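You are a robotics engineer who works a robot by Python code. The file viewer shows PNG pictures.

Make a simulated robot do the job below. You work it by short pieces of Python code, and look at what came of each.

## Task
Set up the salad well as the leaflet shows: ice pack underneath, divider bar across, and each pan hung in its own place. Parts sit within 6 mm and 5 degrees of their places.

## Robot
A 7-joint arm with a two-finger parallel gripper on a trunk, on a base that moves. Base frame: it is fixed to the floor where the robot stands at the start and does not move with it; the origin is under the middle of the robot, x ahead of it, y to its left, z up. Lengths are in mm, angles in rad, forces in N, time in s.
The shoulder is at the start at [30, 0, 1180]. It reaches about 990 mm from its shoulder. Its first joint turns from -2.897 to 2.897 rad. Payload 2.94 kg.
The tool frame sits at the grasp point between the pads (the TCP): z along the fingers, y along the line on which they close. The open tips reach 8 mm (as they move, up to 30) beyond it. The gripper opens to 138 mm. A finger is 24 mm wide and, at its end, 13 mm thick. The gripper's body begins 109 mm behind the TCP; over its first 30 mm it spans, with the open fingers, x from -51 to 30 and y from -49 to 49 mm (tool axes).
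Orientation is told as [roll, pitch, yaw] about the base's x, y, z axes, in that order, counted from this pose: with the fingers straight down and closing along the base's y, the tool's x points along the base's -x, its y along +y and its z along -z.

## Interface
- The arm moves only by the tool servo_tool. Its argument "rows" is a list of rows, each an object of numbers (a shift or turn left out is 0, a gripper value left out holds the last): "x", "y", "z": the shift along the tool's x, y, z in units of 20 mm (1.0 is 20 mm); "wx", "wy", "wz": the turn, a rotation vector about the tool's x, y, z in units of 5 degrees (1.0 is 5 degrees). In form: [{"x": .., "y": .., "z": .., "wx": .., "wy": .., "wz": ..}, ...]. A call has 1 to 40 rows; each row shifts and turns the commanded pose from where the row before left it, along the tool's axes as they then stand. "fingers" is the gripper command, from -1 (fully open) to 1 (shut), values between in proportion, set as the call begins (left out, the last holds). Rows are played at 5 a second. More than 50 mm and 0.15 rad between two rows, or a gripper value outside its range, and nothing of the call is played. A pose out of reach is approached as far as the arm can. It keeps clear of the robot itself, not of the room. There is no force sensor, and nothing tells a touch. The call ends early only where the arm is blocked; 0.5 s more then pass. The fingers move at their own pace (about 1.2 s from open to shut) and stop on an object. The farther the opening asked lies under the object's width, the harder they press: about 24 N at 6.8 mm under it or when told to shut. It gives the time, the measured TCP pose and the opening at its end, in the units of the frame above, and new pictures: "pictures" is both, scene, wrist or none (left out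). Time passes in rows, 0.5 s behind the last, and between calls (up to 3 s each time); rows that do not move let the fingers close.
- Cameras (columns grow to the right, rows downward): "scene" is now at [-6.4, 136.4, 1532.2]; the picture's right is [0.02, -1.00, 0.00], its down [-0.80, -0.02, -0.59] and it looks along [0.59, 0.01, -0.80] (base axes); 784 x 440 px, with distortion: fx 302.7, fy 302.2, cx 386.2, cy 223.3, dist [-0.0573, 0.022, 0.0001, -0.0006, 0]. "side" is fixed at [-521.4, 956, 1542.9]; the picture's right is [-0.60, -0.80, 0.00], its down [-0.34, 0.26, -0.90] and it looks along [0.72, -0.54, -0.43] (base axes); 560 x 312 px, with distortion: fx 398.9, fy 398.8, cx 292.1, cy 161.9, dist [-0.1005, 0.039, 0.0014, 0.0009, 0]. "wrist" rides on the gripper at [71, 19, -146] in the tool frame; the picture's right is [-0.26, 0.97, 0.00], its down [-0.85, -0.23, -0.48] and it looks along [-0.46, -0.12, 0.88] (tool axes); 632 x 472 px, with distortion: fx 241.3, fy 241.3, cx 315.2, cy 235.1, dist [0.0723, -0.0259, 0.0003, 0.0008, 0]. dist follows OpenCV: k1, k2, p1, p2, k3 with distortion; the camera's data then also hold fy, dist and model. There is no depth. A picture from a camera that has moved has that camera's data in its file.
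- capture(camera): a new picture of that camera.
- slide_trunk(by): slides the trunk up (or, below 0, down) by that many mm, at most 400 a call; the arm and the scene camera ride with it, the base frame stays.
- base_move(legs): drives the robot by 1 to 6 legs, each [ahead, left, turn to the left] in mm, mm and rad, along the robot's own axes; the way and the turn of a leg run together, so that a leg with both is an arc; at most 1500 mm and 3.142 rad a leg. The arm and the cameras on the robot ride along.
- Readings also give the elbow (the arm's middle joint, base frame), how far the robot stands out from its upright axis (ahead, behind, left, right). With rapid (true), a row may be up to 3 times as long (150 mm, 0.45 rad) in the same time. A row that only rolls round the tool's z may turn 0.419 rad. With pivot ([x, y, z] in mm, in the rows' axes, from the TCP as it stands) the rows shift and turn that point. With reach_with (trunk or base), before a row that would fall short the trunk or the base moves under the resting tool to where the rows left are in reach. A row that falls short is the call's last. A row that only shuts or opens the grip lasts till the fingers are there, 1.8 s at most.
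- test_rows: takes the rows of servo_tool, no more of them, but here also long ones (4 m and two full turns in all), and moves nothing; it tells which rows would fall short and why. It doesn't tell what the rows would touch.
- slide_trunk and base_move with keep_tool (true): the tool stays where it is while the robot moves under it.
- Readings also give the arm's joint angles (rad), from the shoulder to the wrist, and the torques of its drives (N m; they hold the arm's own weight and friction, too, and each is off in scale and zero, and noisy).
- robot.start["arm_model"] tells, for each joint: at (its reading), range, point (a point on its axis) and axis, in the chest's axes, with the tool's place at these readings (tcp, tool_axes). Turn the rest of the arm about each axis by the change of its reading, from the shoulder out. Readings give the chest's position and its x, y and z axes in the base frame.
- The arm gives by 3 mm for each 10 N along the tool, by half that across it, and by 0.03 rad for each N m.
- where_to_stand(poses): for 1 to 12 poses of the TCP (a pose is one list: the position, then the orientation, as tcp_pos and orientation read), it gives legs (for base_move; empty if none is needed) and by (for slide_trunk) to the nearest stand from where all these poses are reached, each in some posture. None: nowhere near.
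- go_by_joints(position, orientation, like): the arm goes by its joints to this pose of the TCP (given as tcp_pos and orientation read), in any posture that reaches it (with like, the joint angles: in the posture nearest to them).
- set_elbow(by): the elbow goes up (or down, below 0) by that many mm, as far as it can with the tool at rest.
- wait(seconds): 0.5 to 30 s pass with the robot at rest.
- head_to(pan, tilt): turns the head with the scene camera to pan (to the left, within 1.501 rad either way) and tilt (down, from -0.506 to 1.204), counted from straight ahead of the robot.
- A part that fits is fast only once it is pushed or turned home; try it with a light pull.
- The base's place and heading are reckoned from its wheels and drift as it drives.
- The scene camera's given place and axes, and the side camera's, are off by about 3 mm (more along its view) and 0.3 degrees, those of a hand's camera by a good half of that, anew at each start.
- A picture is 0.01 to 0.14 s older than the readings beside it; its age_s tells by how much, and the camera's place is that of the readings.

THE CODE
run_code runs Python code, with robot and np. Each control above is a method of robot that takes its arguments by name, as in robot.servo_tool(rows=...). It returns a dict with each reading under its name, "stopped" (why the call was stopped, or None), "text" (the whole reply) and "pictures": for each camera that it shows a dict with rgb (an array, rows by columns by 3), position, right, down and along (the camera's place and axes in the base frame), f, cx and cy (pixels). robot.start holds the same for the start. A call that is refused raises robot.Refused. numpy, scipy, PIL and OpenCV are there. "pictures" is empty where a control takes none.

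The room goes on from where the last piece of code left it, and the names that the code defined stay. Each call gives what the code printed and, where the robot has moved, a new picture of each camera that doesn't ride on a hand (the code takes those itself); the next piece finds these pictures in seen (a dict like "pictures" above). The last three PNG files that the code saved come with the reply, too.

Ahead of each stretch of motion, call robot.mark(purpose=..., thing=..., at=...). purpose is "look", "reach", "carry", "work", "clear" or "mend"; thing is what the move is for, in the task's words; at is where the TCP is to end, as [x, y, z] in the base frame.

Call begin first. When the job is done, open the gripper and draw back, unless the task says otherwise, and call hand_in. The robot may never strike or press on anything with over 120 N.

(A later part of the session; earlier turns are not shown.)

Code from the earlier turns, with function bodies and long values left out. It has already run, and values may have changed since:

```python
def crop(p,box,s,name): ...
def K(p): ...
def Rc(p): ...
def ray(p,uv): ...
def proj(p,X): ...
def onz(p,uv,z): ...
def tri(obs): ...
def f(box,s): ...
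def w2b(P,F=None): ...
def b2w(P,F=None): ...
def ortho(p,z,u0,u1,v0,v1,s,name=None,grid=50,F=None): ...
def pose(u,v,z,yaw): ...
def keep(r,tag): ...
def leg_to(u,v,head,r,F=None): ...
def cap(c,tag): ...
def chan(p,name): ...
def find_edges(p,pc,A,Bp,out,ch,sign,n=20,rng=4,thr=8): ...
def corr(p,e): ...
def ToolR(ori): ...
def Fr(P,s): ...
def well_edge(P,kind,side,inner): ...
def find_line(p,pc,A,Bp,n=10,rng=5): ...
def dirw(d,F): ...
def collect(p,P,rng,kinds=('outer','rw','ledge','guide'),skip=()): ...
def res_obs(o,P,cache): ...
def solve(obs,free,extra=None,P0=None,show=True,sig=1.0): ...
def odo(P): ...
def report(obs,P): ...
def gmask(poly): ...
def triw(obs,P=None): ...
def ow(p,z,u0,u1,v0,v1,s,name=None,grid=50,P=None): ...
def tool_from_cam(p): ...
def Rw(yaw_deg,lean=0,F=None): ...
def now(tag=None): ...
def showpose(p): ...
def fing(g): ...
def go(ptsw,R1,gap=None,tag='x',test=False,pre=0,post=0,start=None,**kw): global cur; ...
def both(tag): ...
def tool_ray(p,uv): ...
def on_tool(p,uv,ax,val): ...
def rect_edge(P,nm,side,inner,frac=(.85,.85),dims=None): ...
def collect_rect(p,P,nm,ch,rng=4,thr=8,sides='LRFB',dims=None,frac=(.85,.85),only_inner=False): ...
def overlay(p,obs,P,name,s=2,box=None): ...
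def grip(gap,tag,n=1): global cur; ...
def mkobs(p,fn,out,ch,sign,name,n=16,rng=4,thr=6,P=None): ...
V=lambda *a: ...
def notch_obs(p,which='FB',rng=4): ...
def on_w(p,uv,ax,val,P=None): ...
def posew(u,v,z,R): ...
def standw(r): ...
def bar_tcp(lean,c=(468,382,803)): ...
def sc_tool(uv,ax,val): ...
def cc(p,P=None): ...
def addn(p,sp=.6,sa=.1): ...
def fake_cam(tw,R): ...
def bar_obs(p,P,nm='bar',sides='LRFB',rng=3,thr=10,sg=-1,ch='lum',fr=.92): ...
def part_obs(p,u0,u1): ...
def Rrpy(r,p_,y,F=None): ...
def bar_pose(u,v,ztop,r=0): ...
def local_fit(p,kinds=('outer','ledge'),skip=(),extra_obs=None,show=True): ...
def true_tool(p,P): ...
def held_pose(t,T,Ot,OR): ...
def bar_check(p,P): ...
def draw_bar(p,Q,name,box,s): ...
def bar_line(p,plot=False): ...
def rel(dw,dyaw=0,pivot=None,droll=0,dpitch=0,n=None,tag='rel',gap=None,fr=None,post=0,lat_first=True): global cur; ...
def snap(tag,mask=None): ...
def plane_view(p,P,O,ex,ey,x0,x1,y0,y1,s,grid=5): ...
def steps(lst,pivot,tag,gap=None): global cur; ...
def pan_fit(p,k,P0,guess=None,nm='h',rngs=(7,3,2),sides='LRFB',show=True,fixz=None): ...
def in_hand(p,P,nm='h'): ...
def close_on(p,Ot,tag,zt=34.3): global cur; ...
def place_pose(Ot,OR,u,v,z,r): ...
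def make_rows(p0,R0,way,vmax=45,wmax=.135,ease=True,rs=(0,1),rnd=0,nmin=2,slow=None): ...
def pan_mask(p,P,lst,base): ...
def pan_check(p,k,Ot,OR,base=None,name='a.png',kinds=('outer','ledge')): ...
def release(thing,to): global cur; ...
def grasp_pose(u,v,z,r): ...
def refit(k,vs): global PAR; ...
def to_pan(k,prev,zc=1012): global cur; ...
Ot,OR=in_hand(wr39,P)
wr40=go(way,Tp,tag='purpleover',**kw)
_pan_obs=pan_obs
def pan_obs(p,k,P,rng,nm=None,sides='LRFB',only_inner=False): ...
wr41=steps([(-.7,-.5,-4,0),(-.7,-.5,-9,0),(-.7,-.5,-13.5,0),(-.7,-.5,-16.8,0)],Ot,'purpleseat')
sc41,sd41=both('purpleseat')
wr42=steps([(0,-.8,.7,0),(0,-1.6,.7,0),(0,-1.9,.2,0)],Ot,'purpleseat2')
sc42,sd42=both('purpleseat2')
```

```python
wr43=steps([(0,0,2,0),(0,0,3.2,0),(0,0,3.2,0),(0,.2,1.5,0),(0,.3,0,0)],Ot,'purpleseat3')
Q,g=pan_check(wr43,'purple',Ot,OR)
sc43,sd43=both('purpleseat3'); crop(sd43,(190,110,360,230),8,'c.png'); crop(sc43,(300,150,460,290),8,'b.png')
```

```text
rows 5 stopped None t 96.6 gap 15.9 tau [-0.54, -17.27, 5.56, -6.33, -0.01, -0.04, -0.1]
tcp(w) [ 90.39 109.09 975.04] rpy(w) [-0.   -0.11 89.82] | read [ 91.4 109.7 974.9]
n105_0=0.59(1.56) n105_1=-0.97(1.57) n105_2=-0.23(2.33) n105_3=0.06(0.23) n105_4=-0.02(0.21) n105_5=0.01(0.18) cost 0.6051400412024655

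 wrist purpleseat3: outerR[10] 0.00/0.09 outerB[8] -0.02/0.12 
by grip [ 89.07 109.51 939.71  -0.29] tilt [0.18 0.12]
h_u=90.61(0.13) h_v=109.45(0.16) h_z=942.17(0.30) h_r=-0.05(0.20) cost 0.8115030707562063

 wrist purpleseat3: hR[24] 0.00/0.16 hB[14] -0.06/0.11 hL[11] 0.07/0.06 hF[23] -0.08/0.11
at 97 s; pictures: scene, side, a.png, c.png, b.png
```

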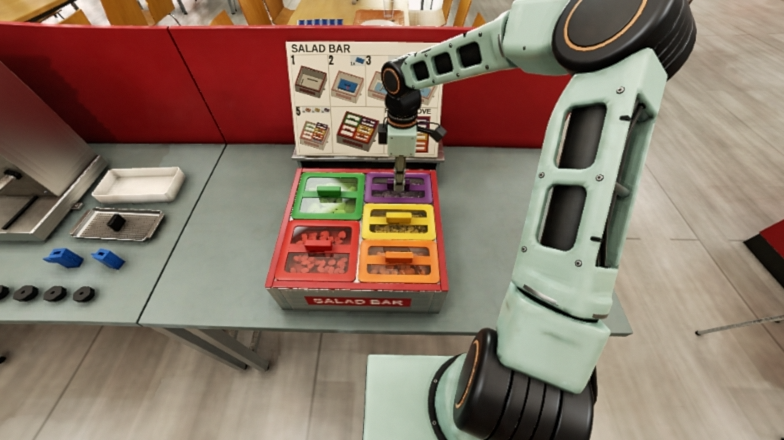

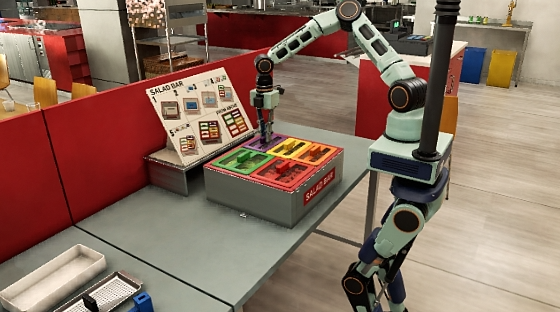

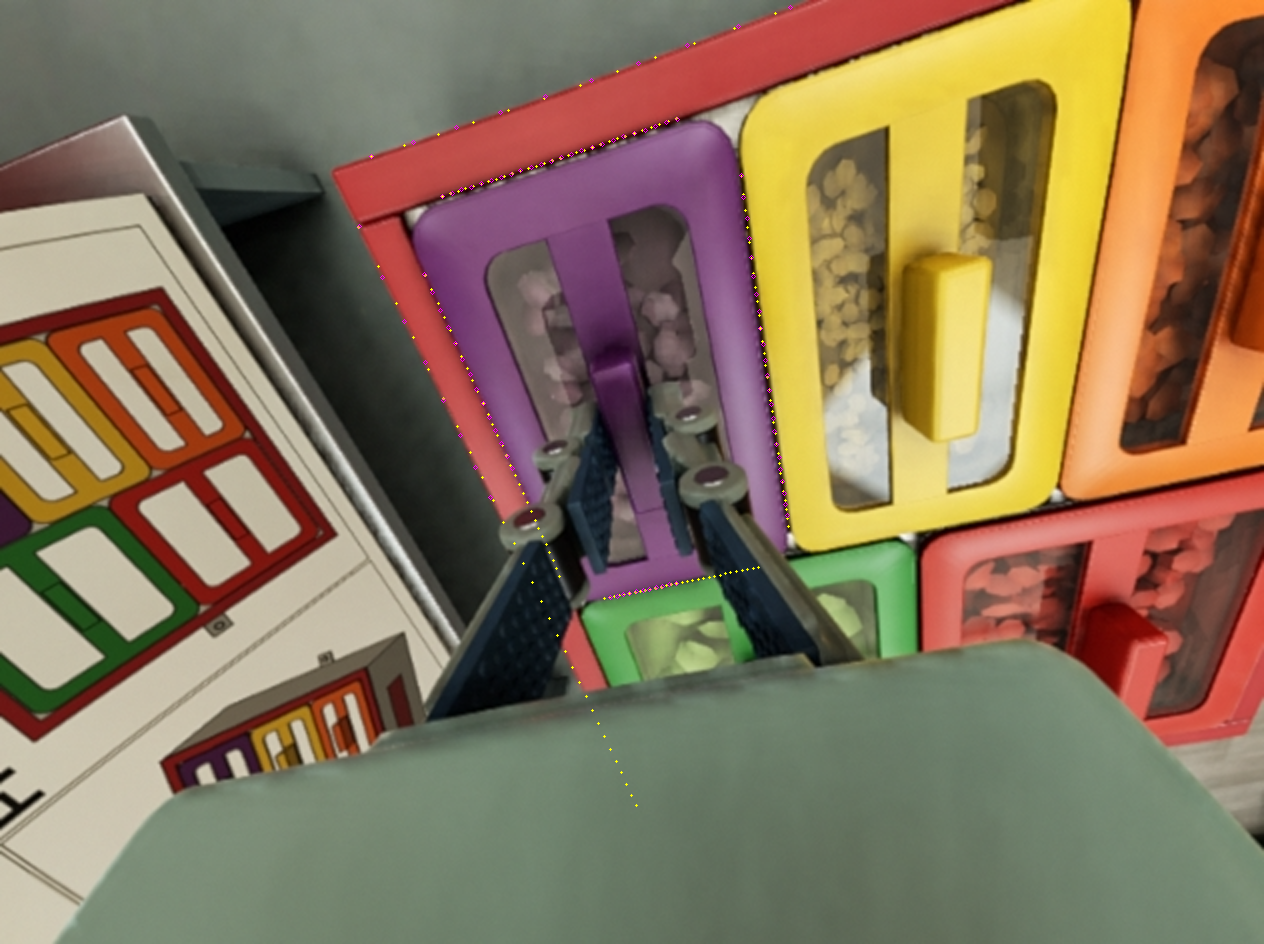

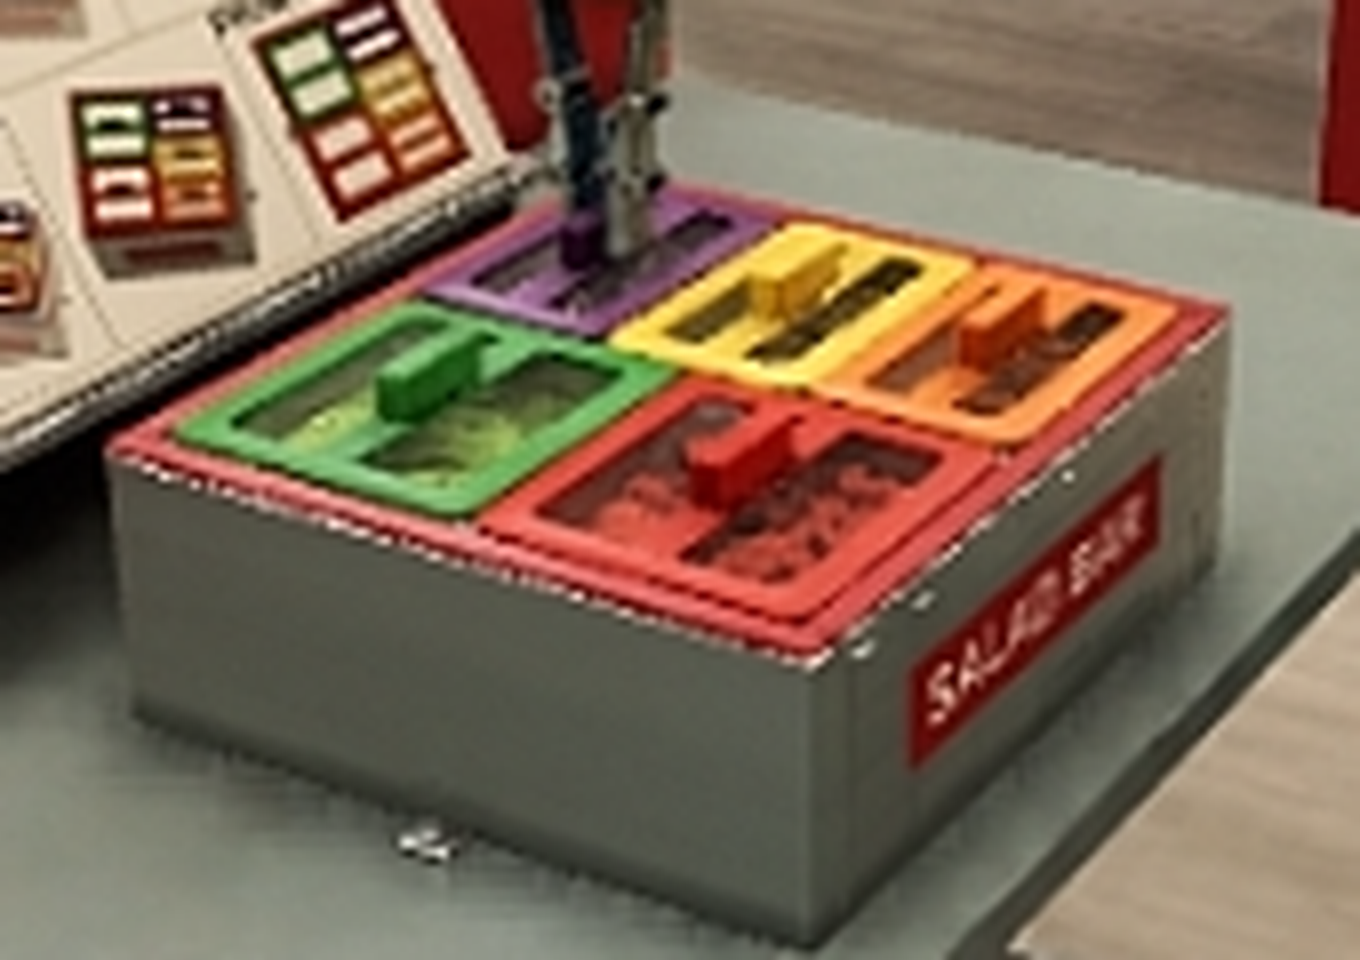

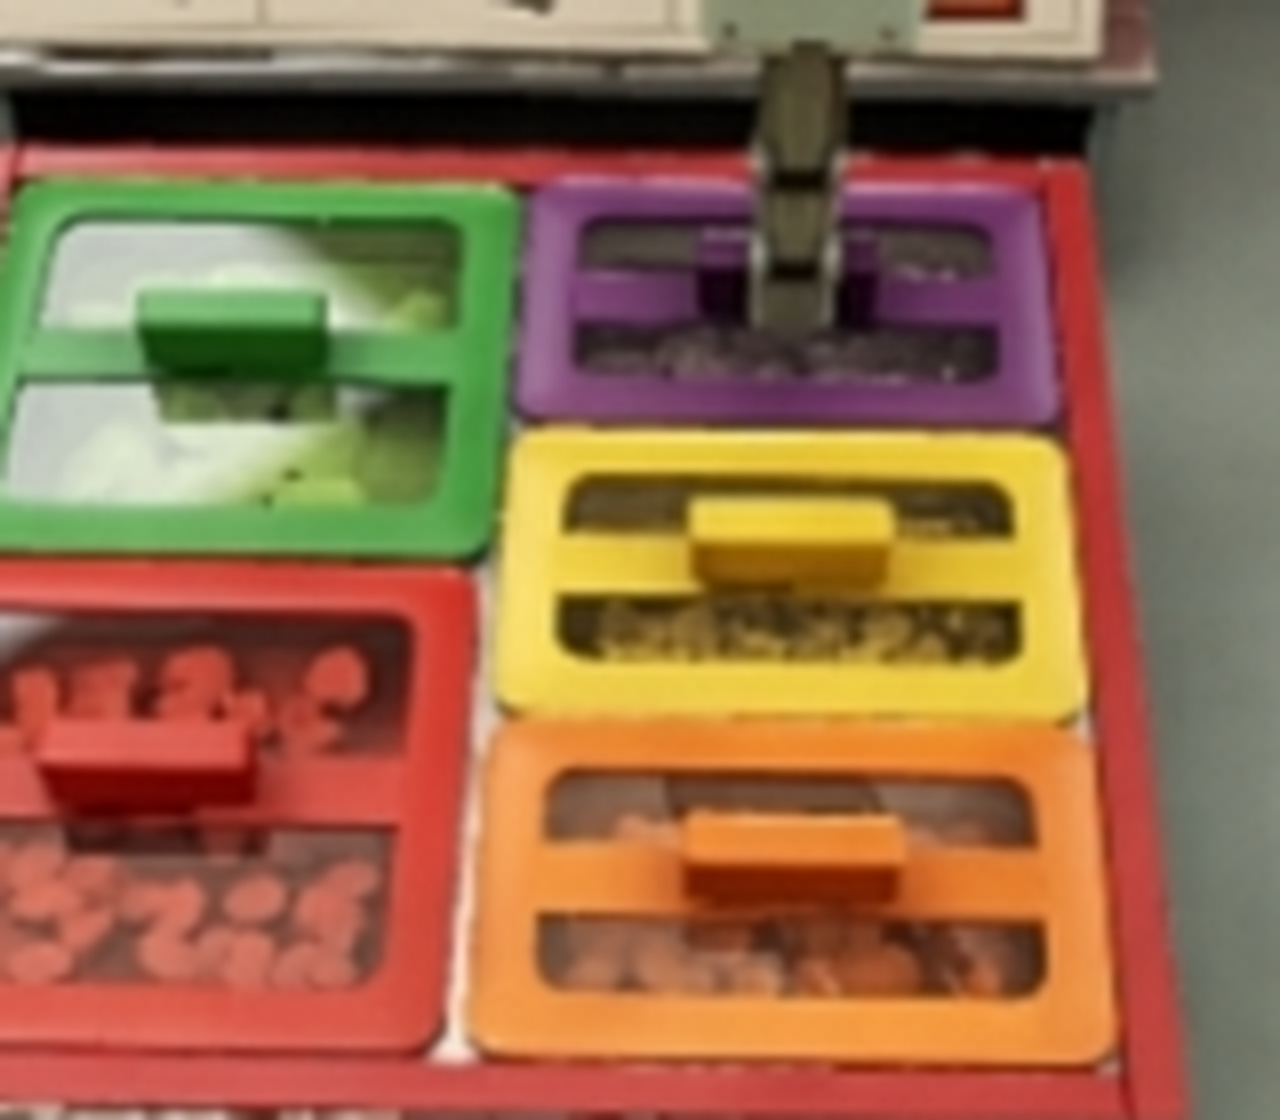

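```python
go([[90.4,109.1,1040],[190,-40,1170]],Rw(90),test=True,rnd=25)
```

```text
9 every row is in reach
[[91.0, 109.0, 991.0], [92.0, 106.0, 1023.0], [104.0, 89.0, 1056.0], [121.0, 63.0, 1080.0], [139.0, 36.0, 1103.0], [157.0, 10.0, 1127.0], [175.0, -17.0, 1150.0], [186.0, -33.0, 1164.0], [190.0, -40.0, 1170.0]]
at 97 s; pictures: scene, side
```

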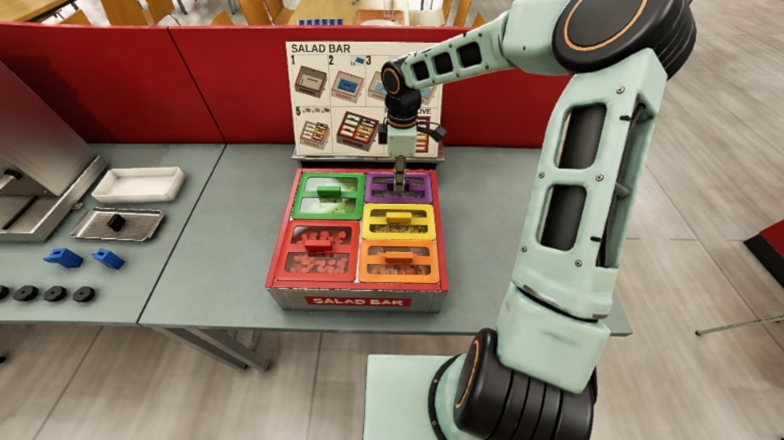

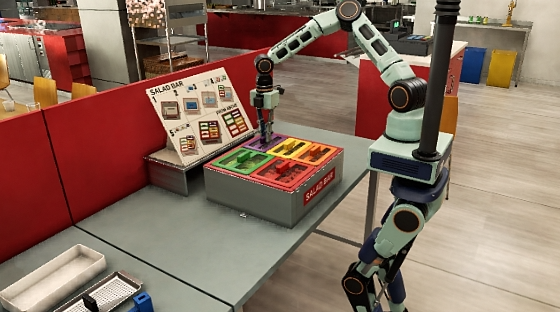

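```python
to=[190,-40,1170]
release('purple pan',to)
pz=go([[90.4,109.1,1045],to],Rw(90),rnd=20,tag='final')
s,sd=both('final')
crop(s,(255,150,460,305),6,'a.png'); crop(sd,(190,110,360,230),8,'b.png')
from PIL import Image
Image.fromarray(pz['rgb']).resize((1264,944),Image.LANCZOS).save('c.png')
```

```text
released 39.5 97.4
rows 9 stopped None t 100.1 gap 39.5 q [1.553, 0.267, 1.782, 1.983, -0.284, 1.223, -1.237] tau [0.17, -1.48, 2.03, -7.56, -0.1, 0.02, -0.07] elbow [ 288. -366. 1530.] trunk [-401.0, 53.0] base [246.6, -143.0, 0.385]
tcp(w) [ 190.67  -40.12 1172.59] rpy(w) [-0.38  0.27 89.94] | read [ 189.2  -39.3 1171.5]
at 100 s; pictures: scene, side, a.png, b.png, c.png
```

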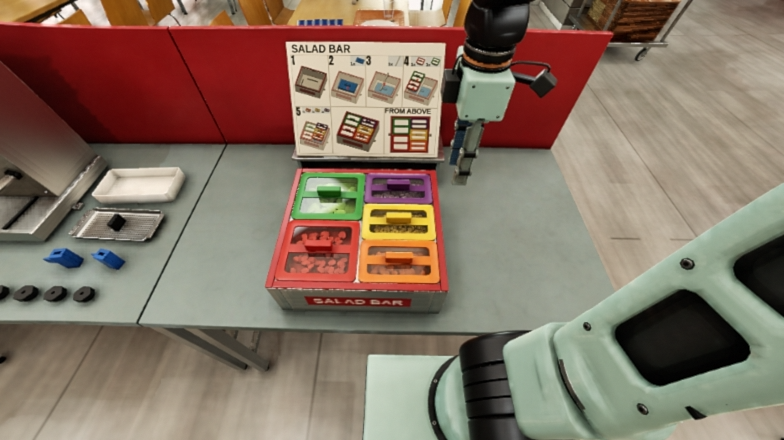

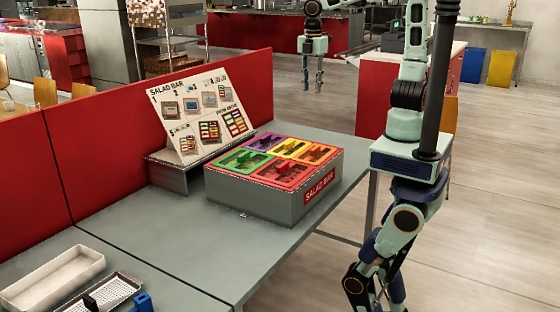

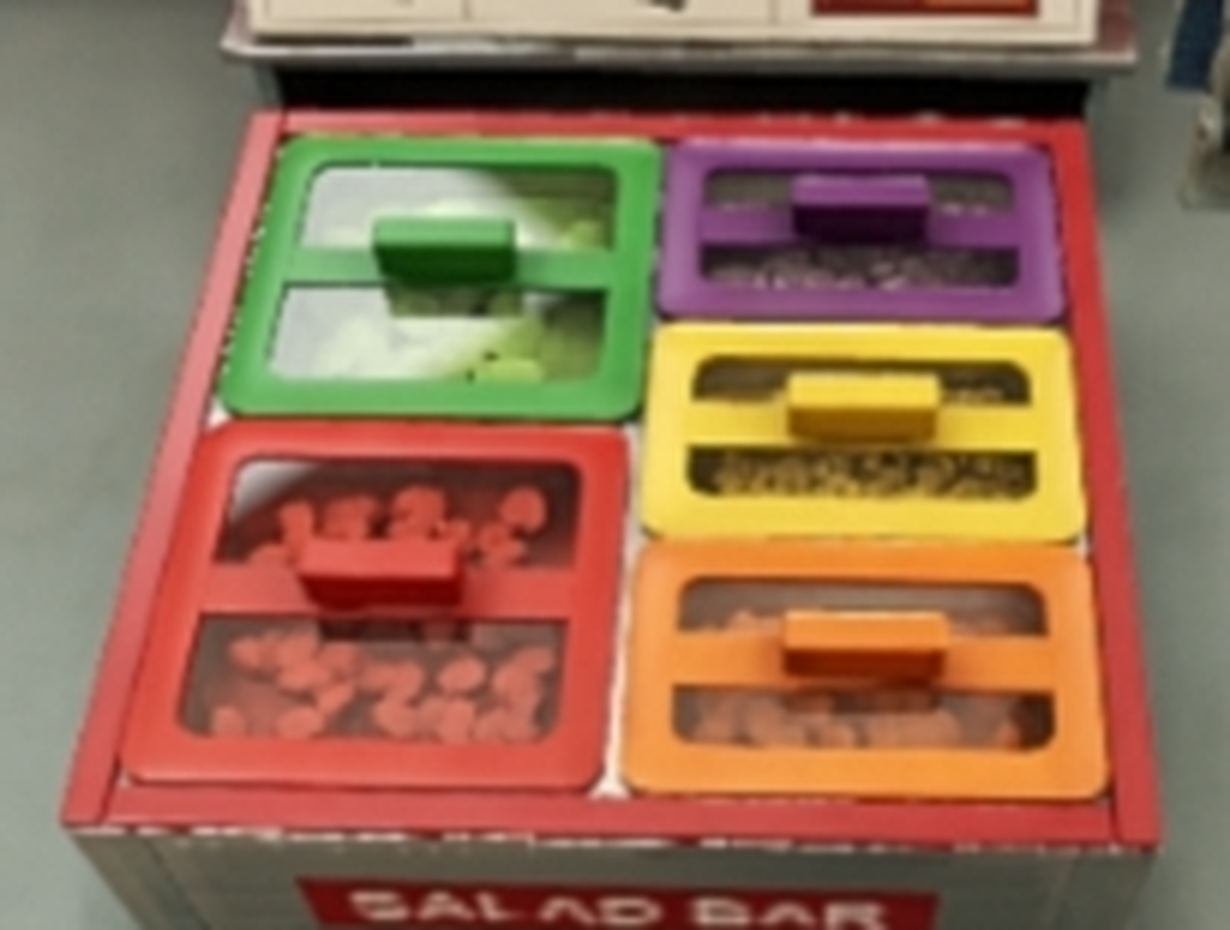

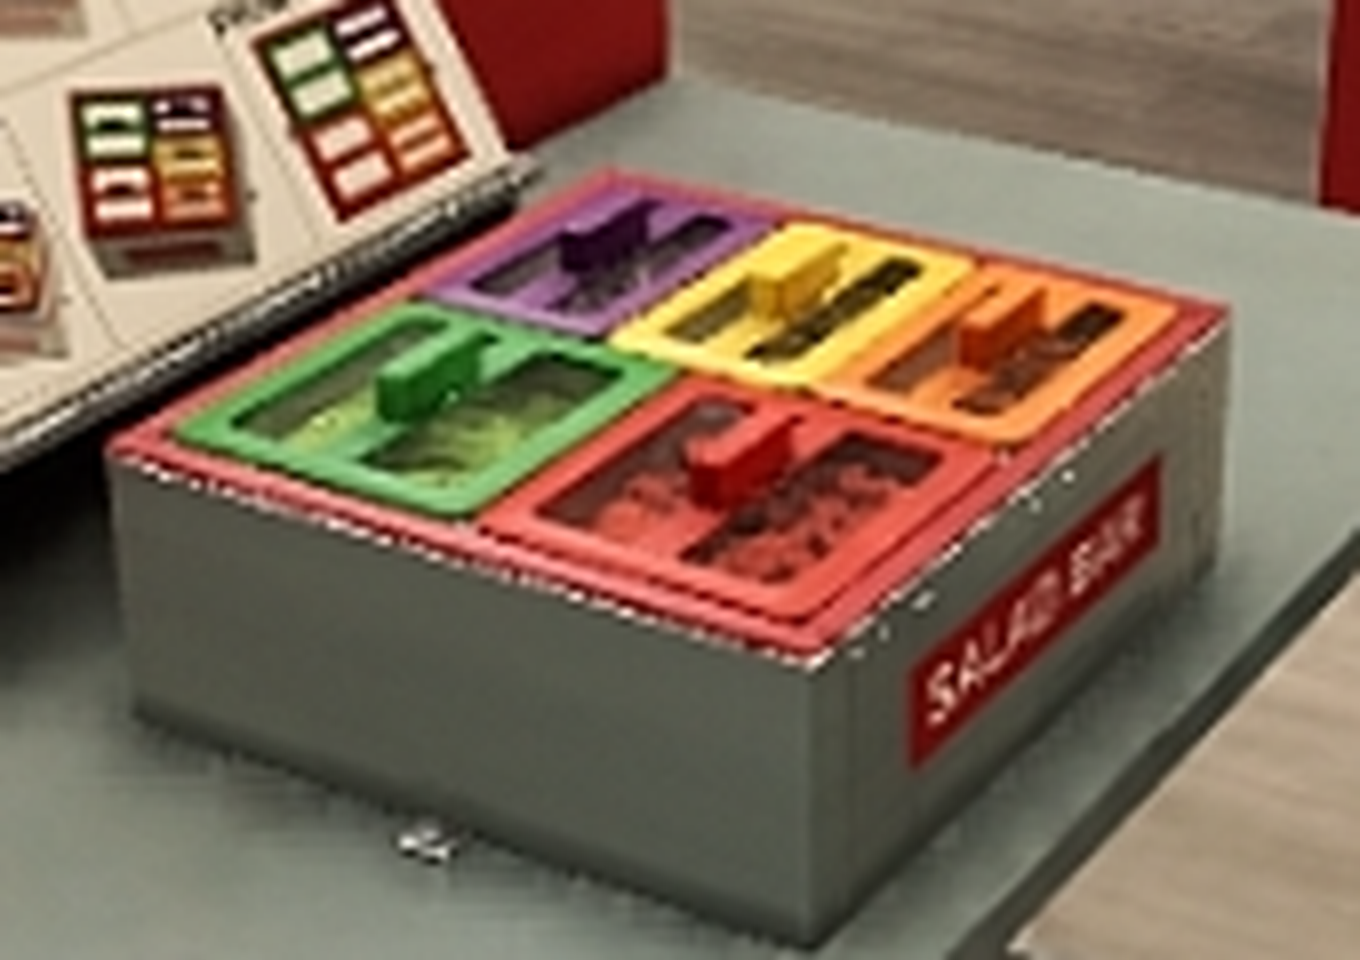

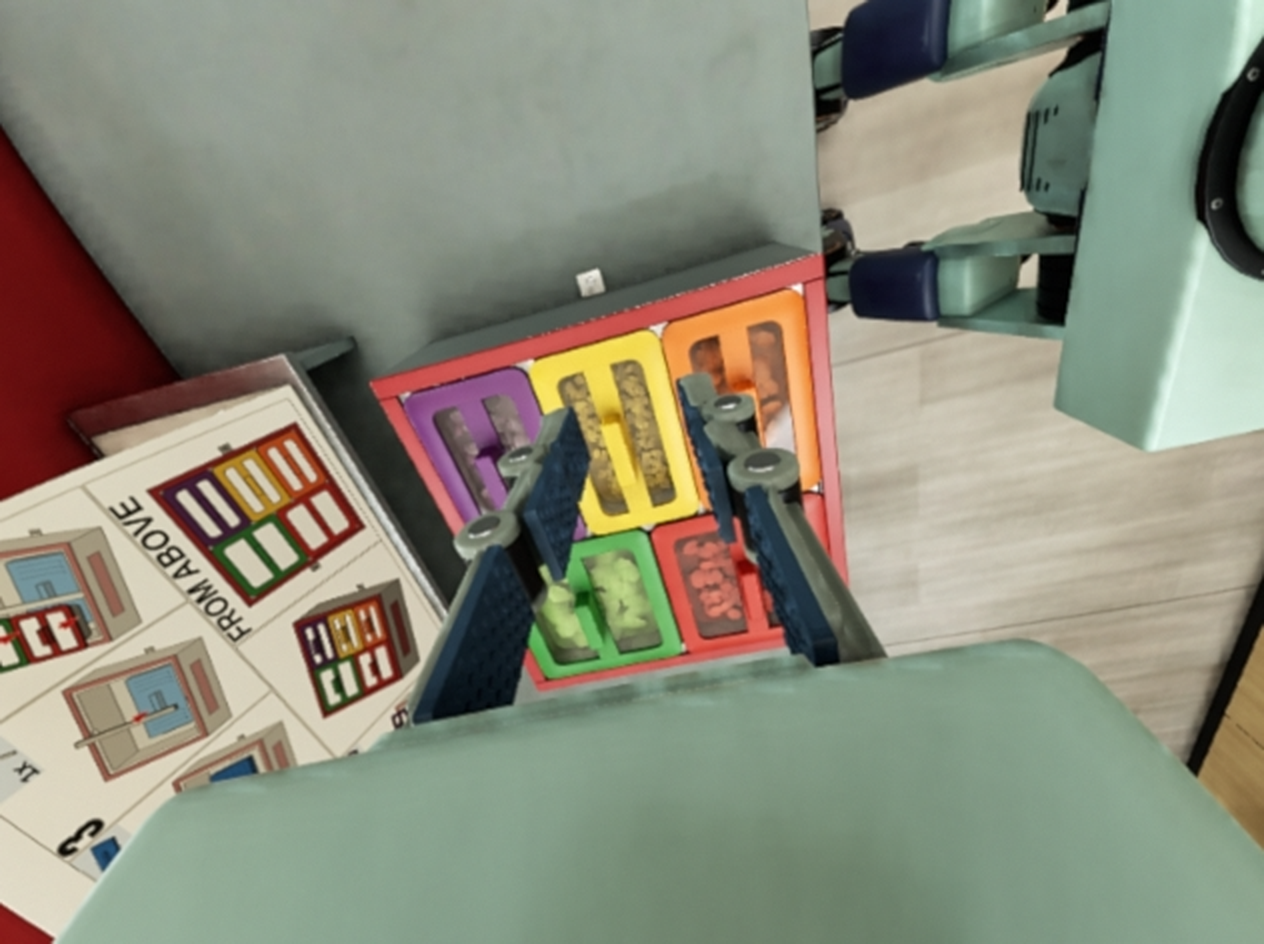

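```python
ow(s,939.7,-210,210,-200,200,2.5,'a.png',30)
ow(pz,939.7,-210,210,-200,200,2.5,'b.png',30)
ow(sd,939.7,-210,210,-200,200,2.5,'c.png',30)
```

```text
at 100 s; pictures: a.png, b.png, c.png
```

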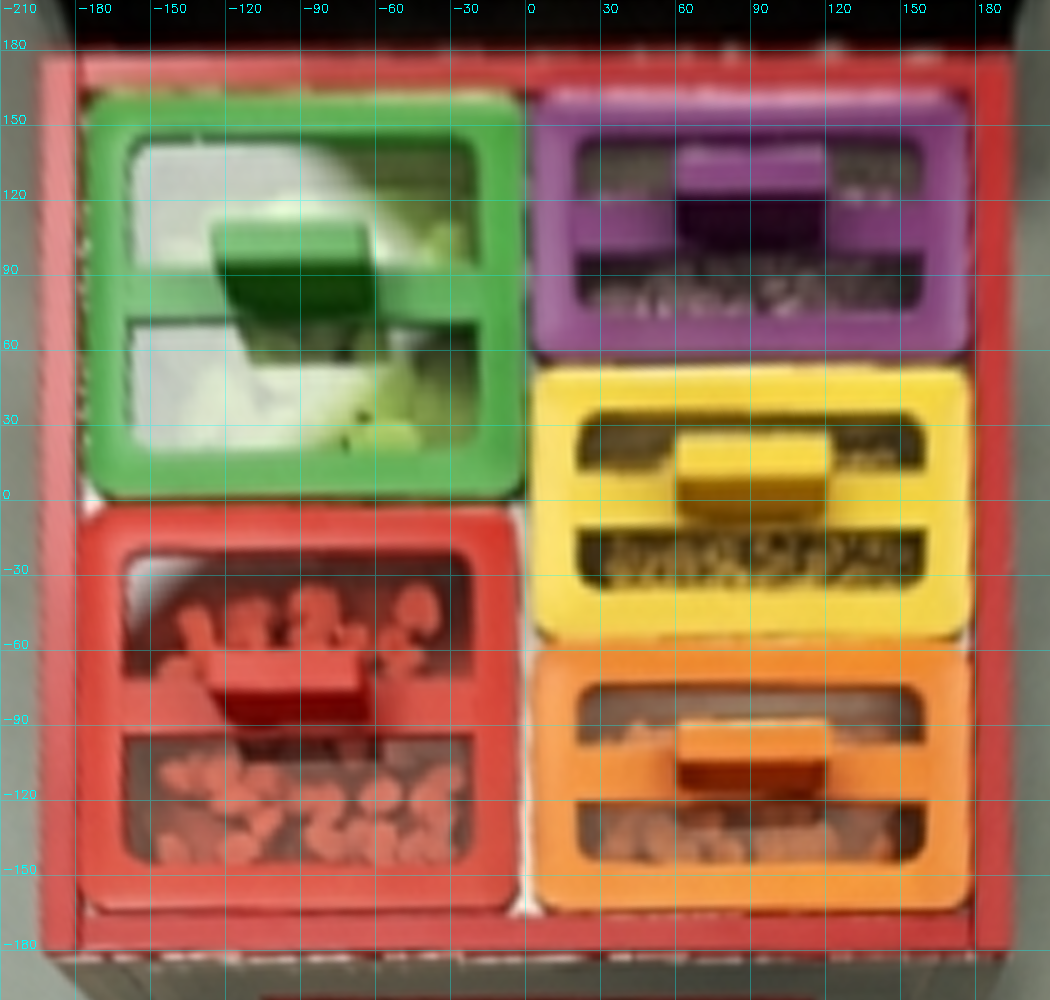

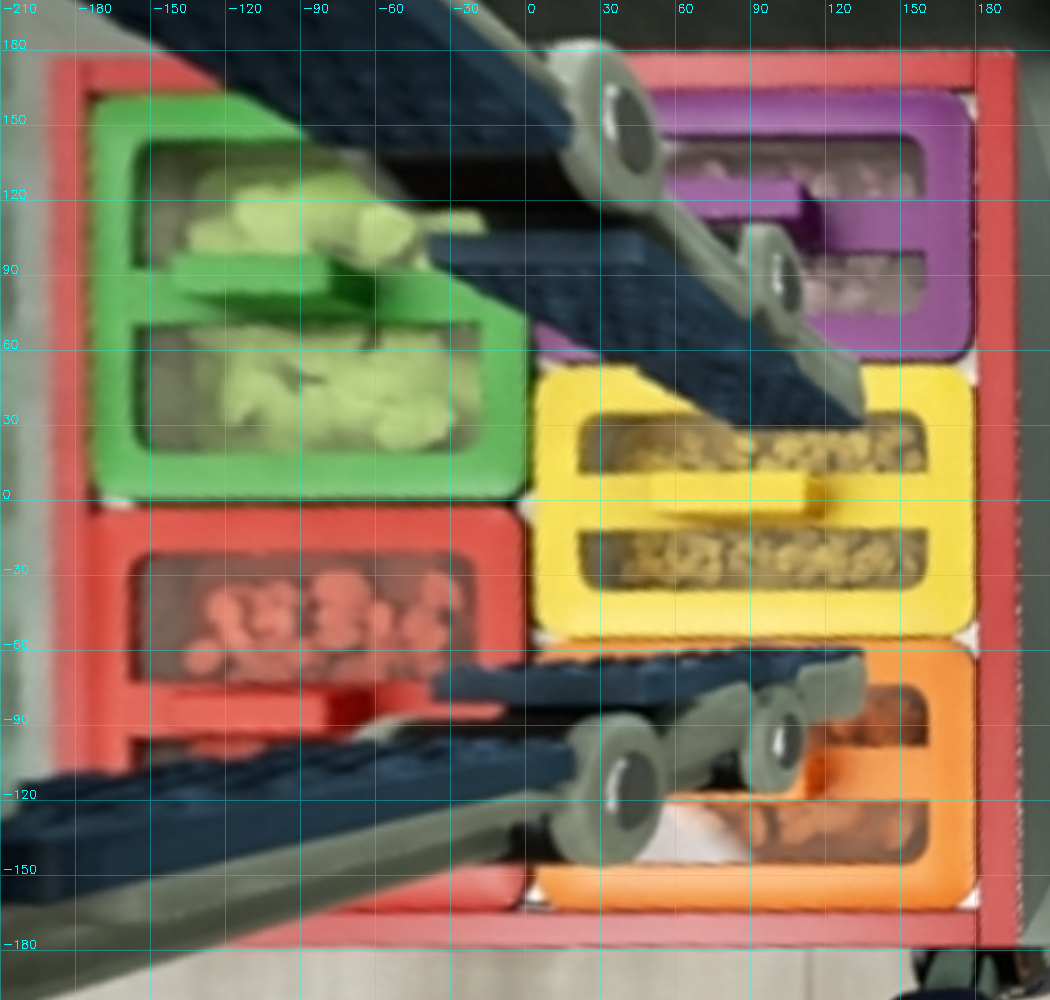

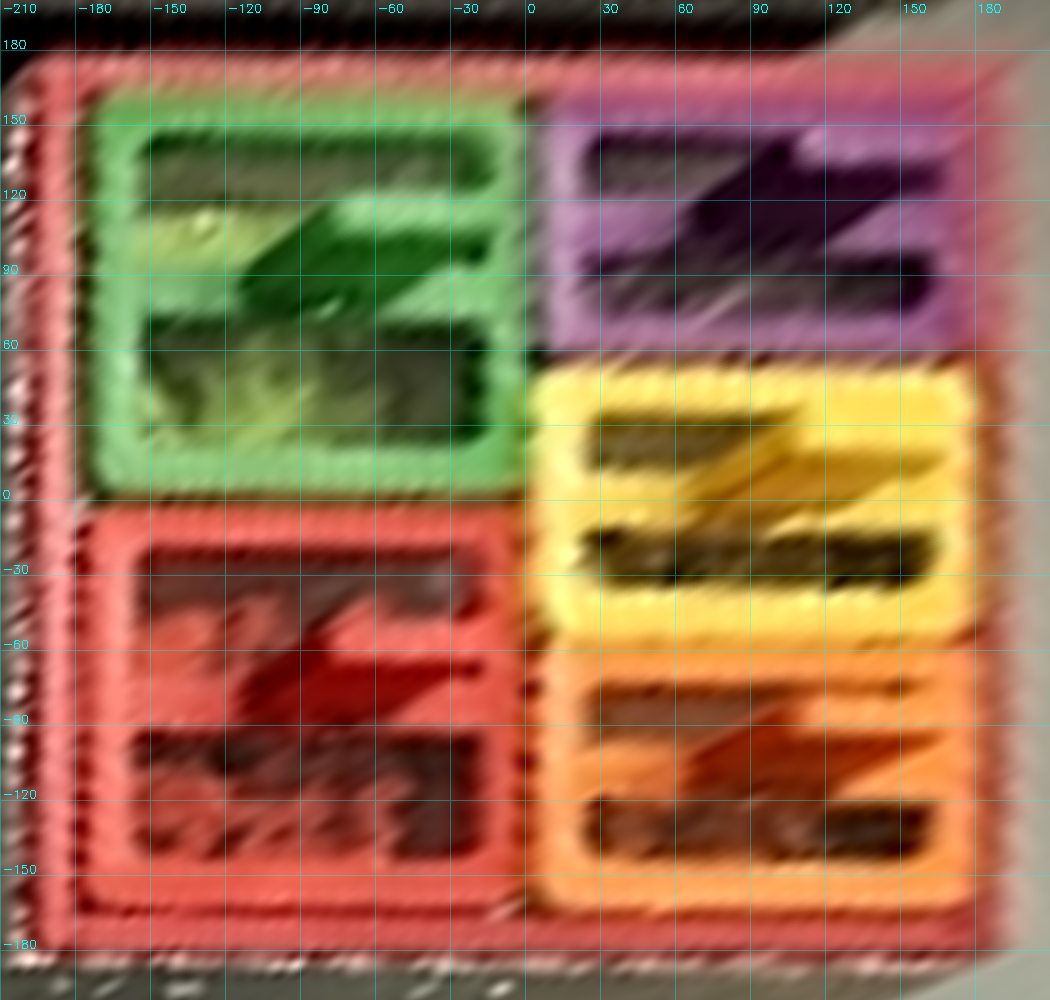

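Request:
hand_in()

```text
Handed in.
```

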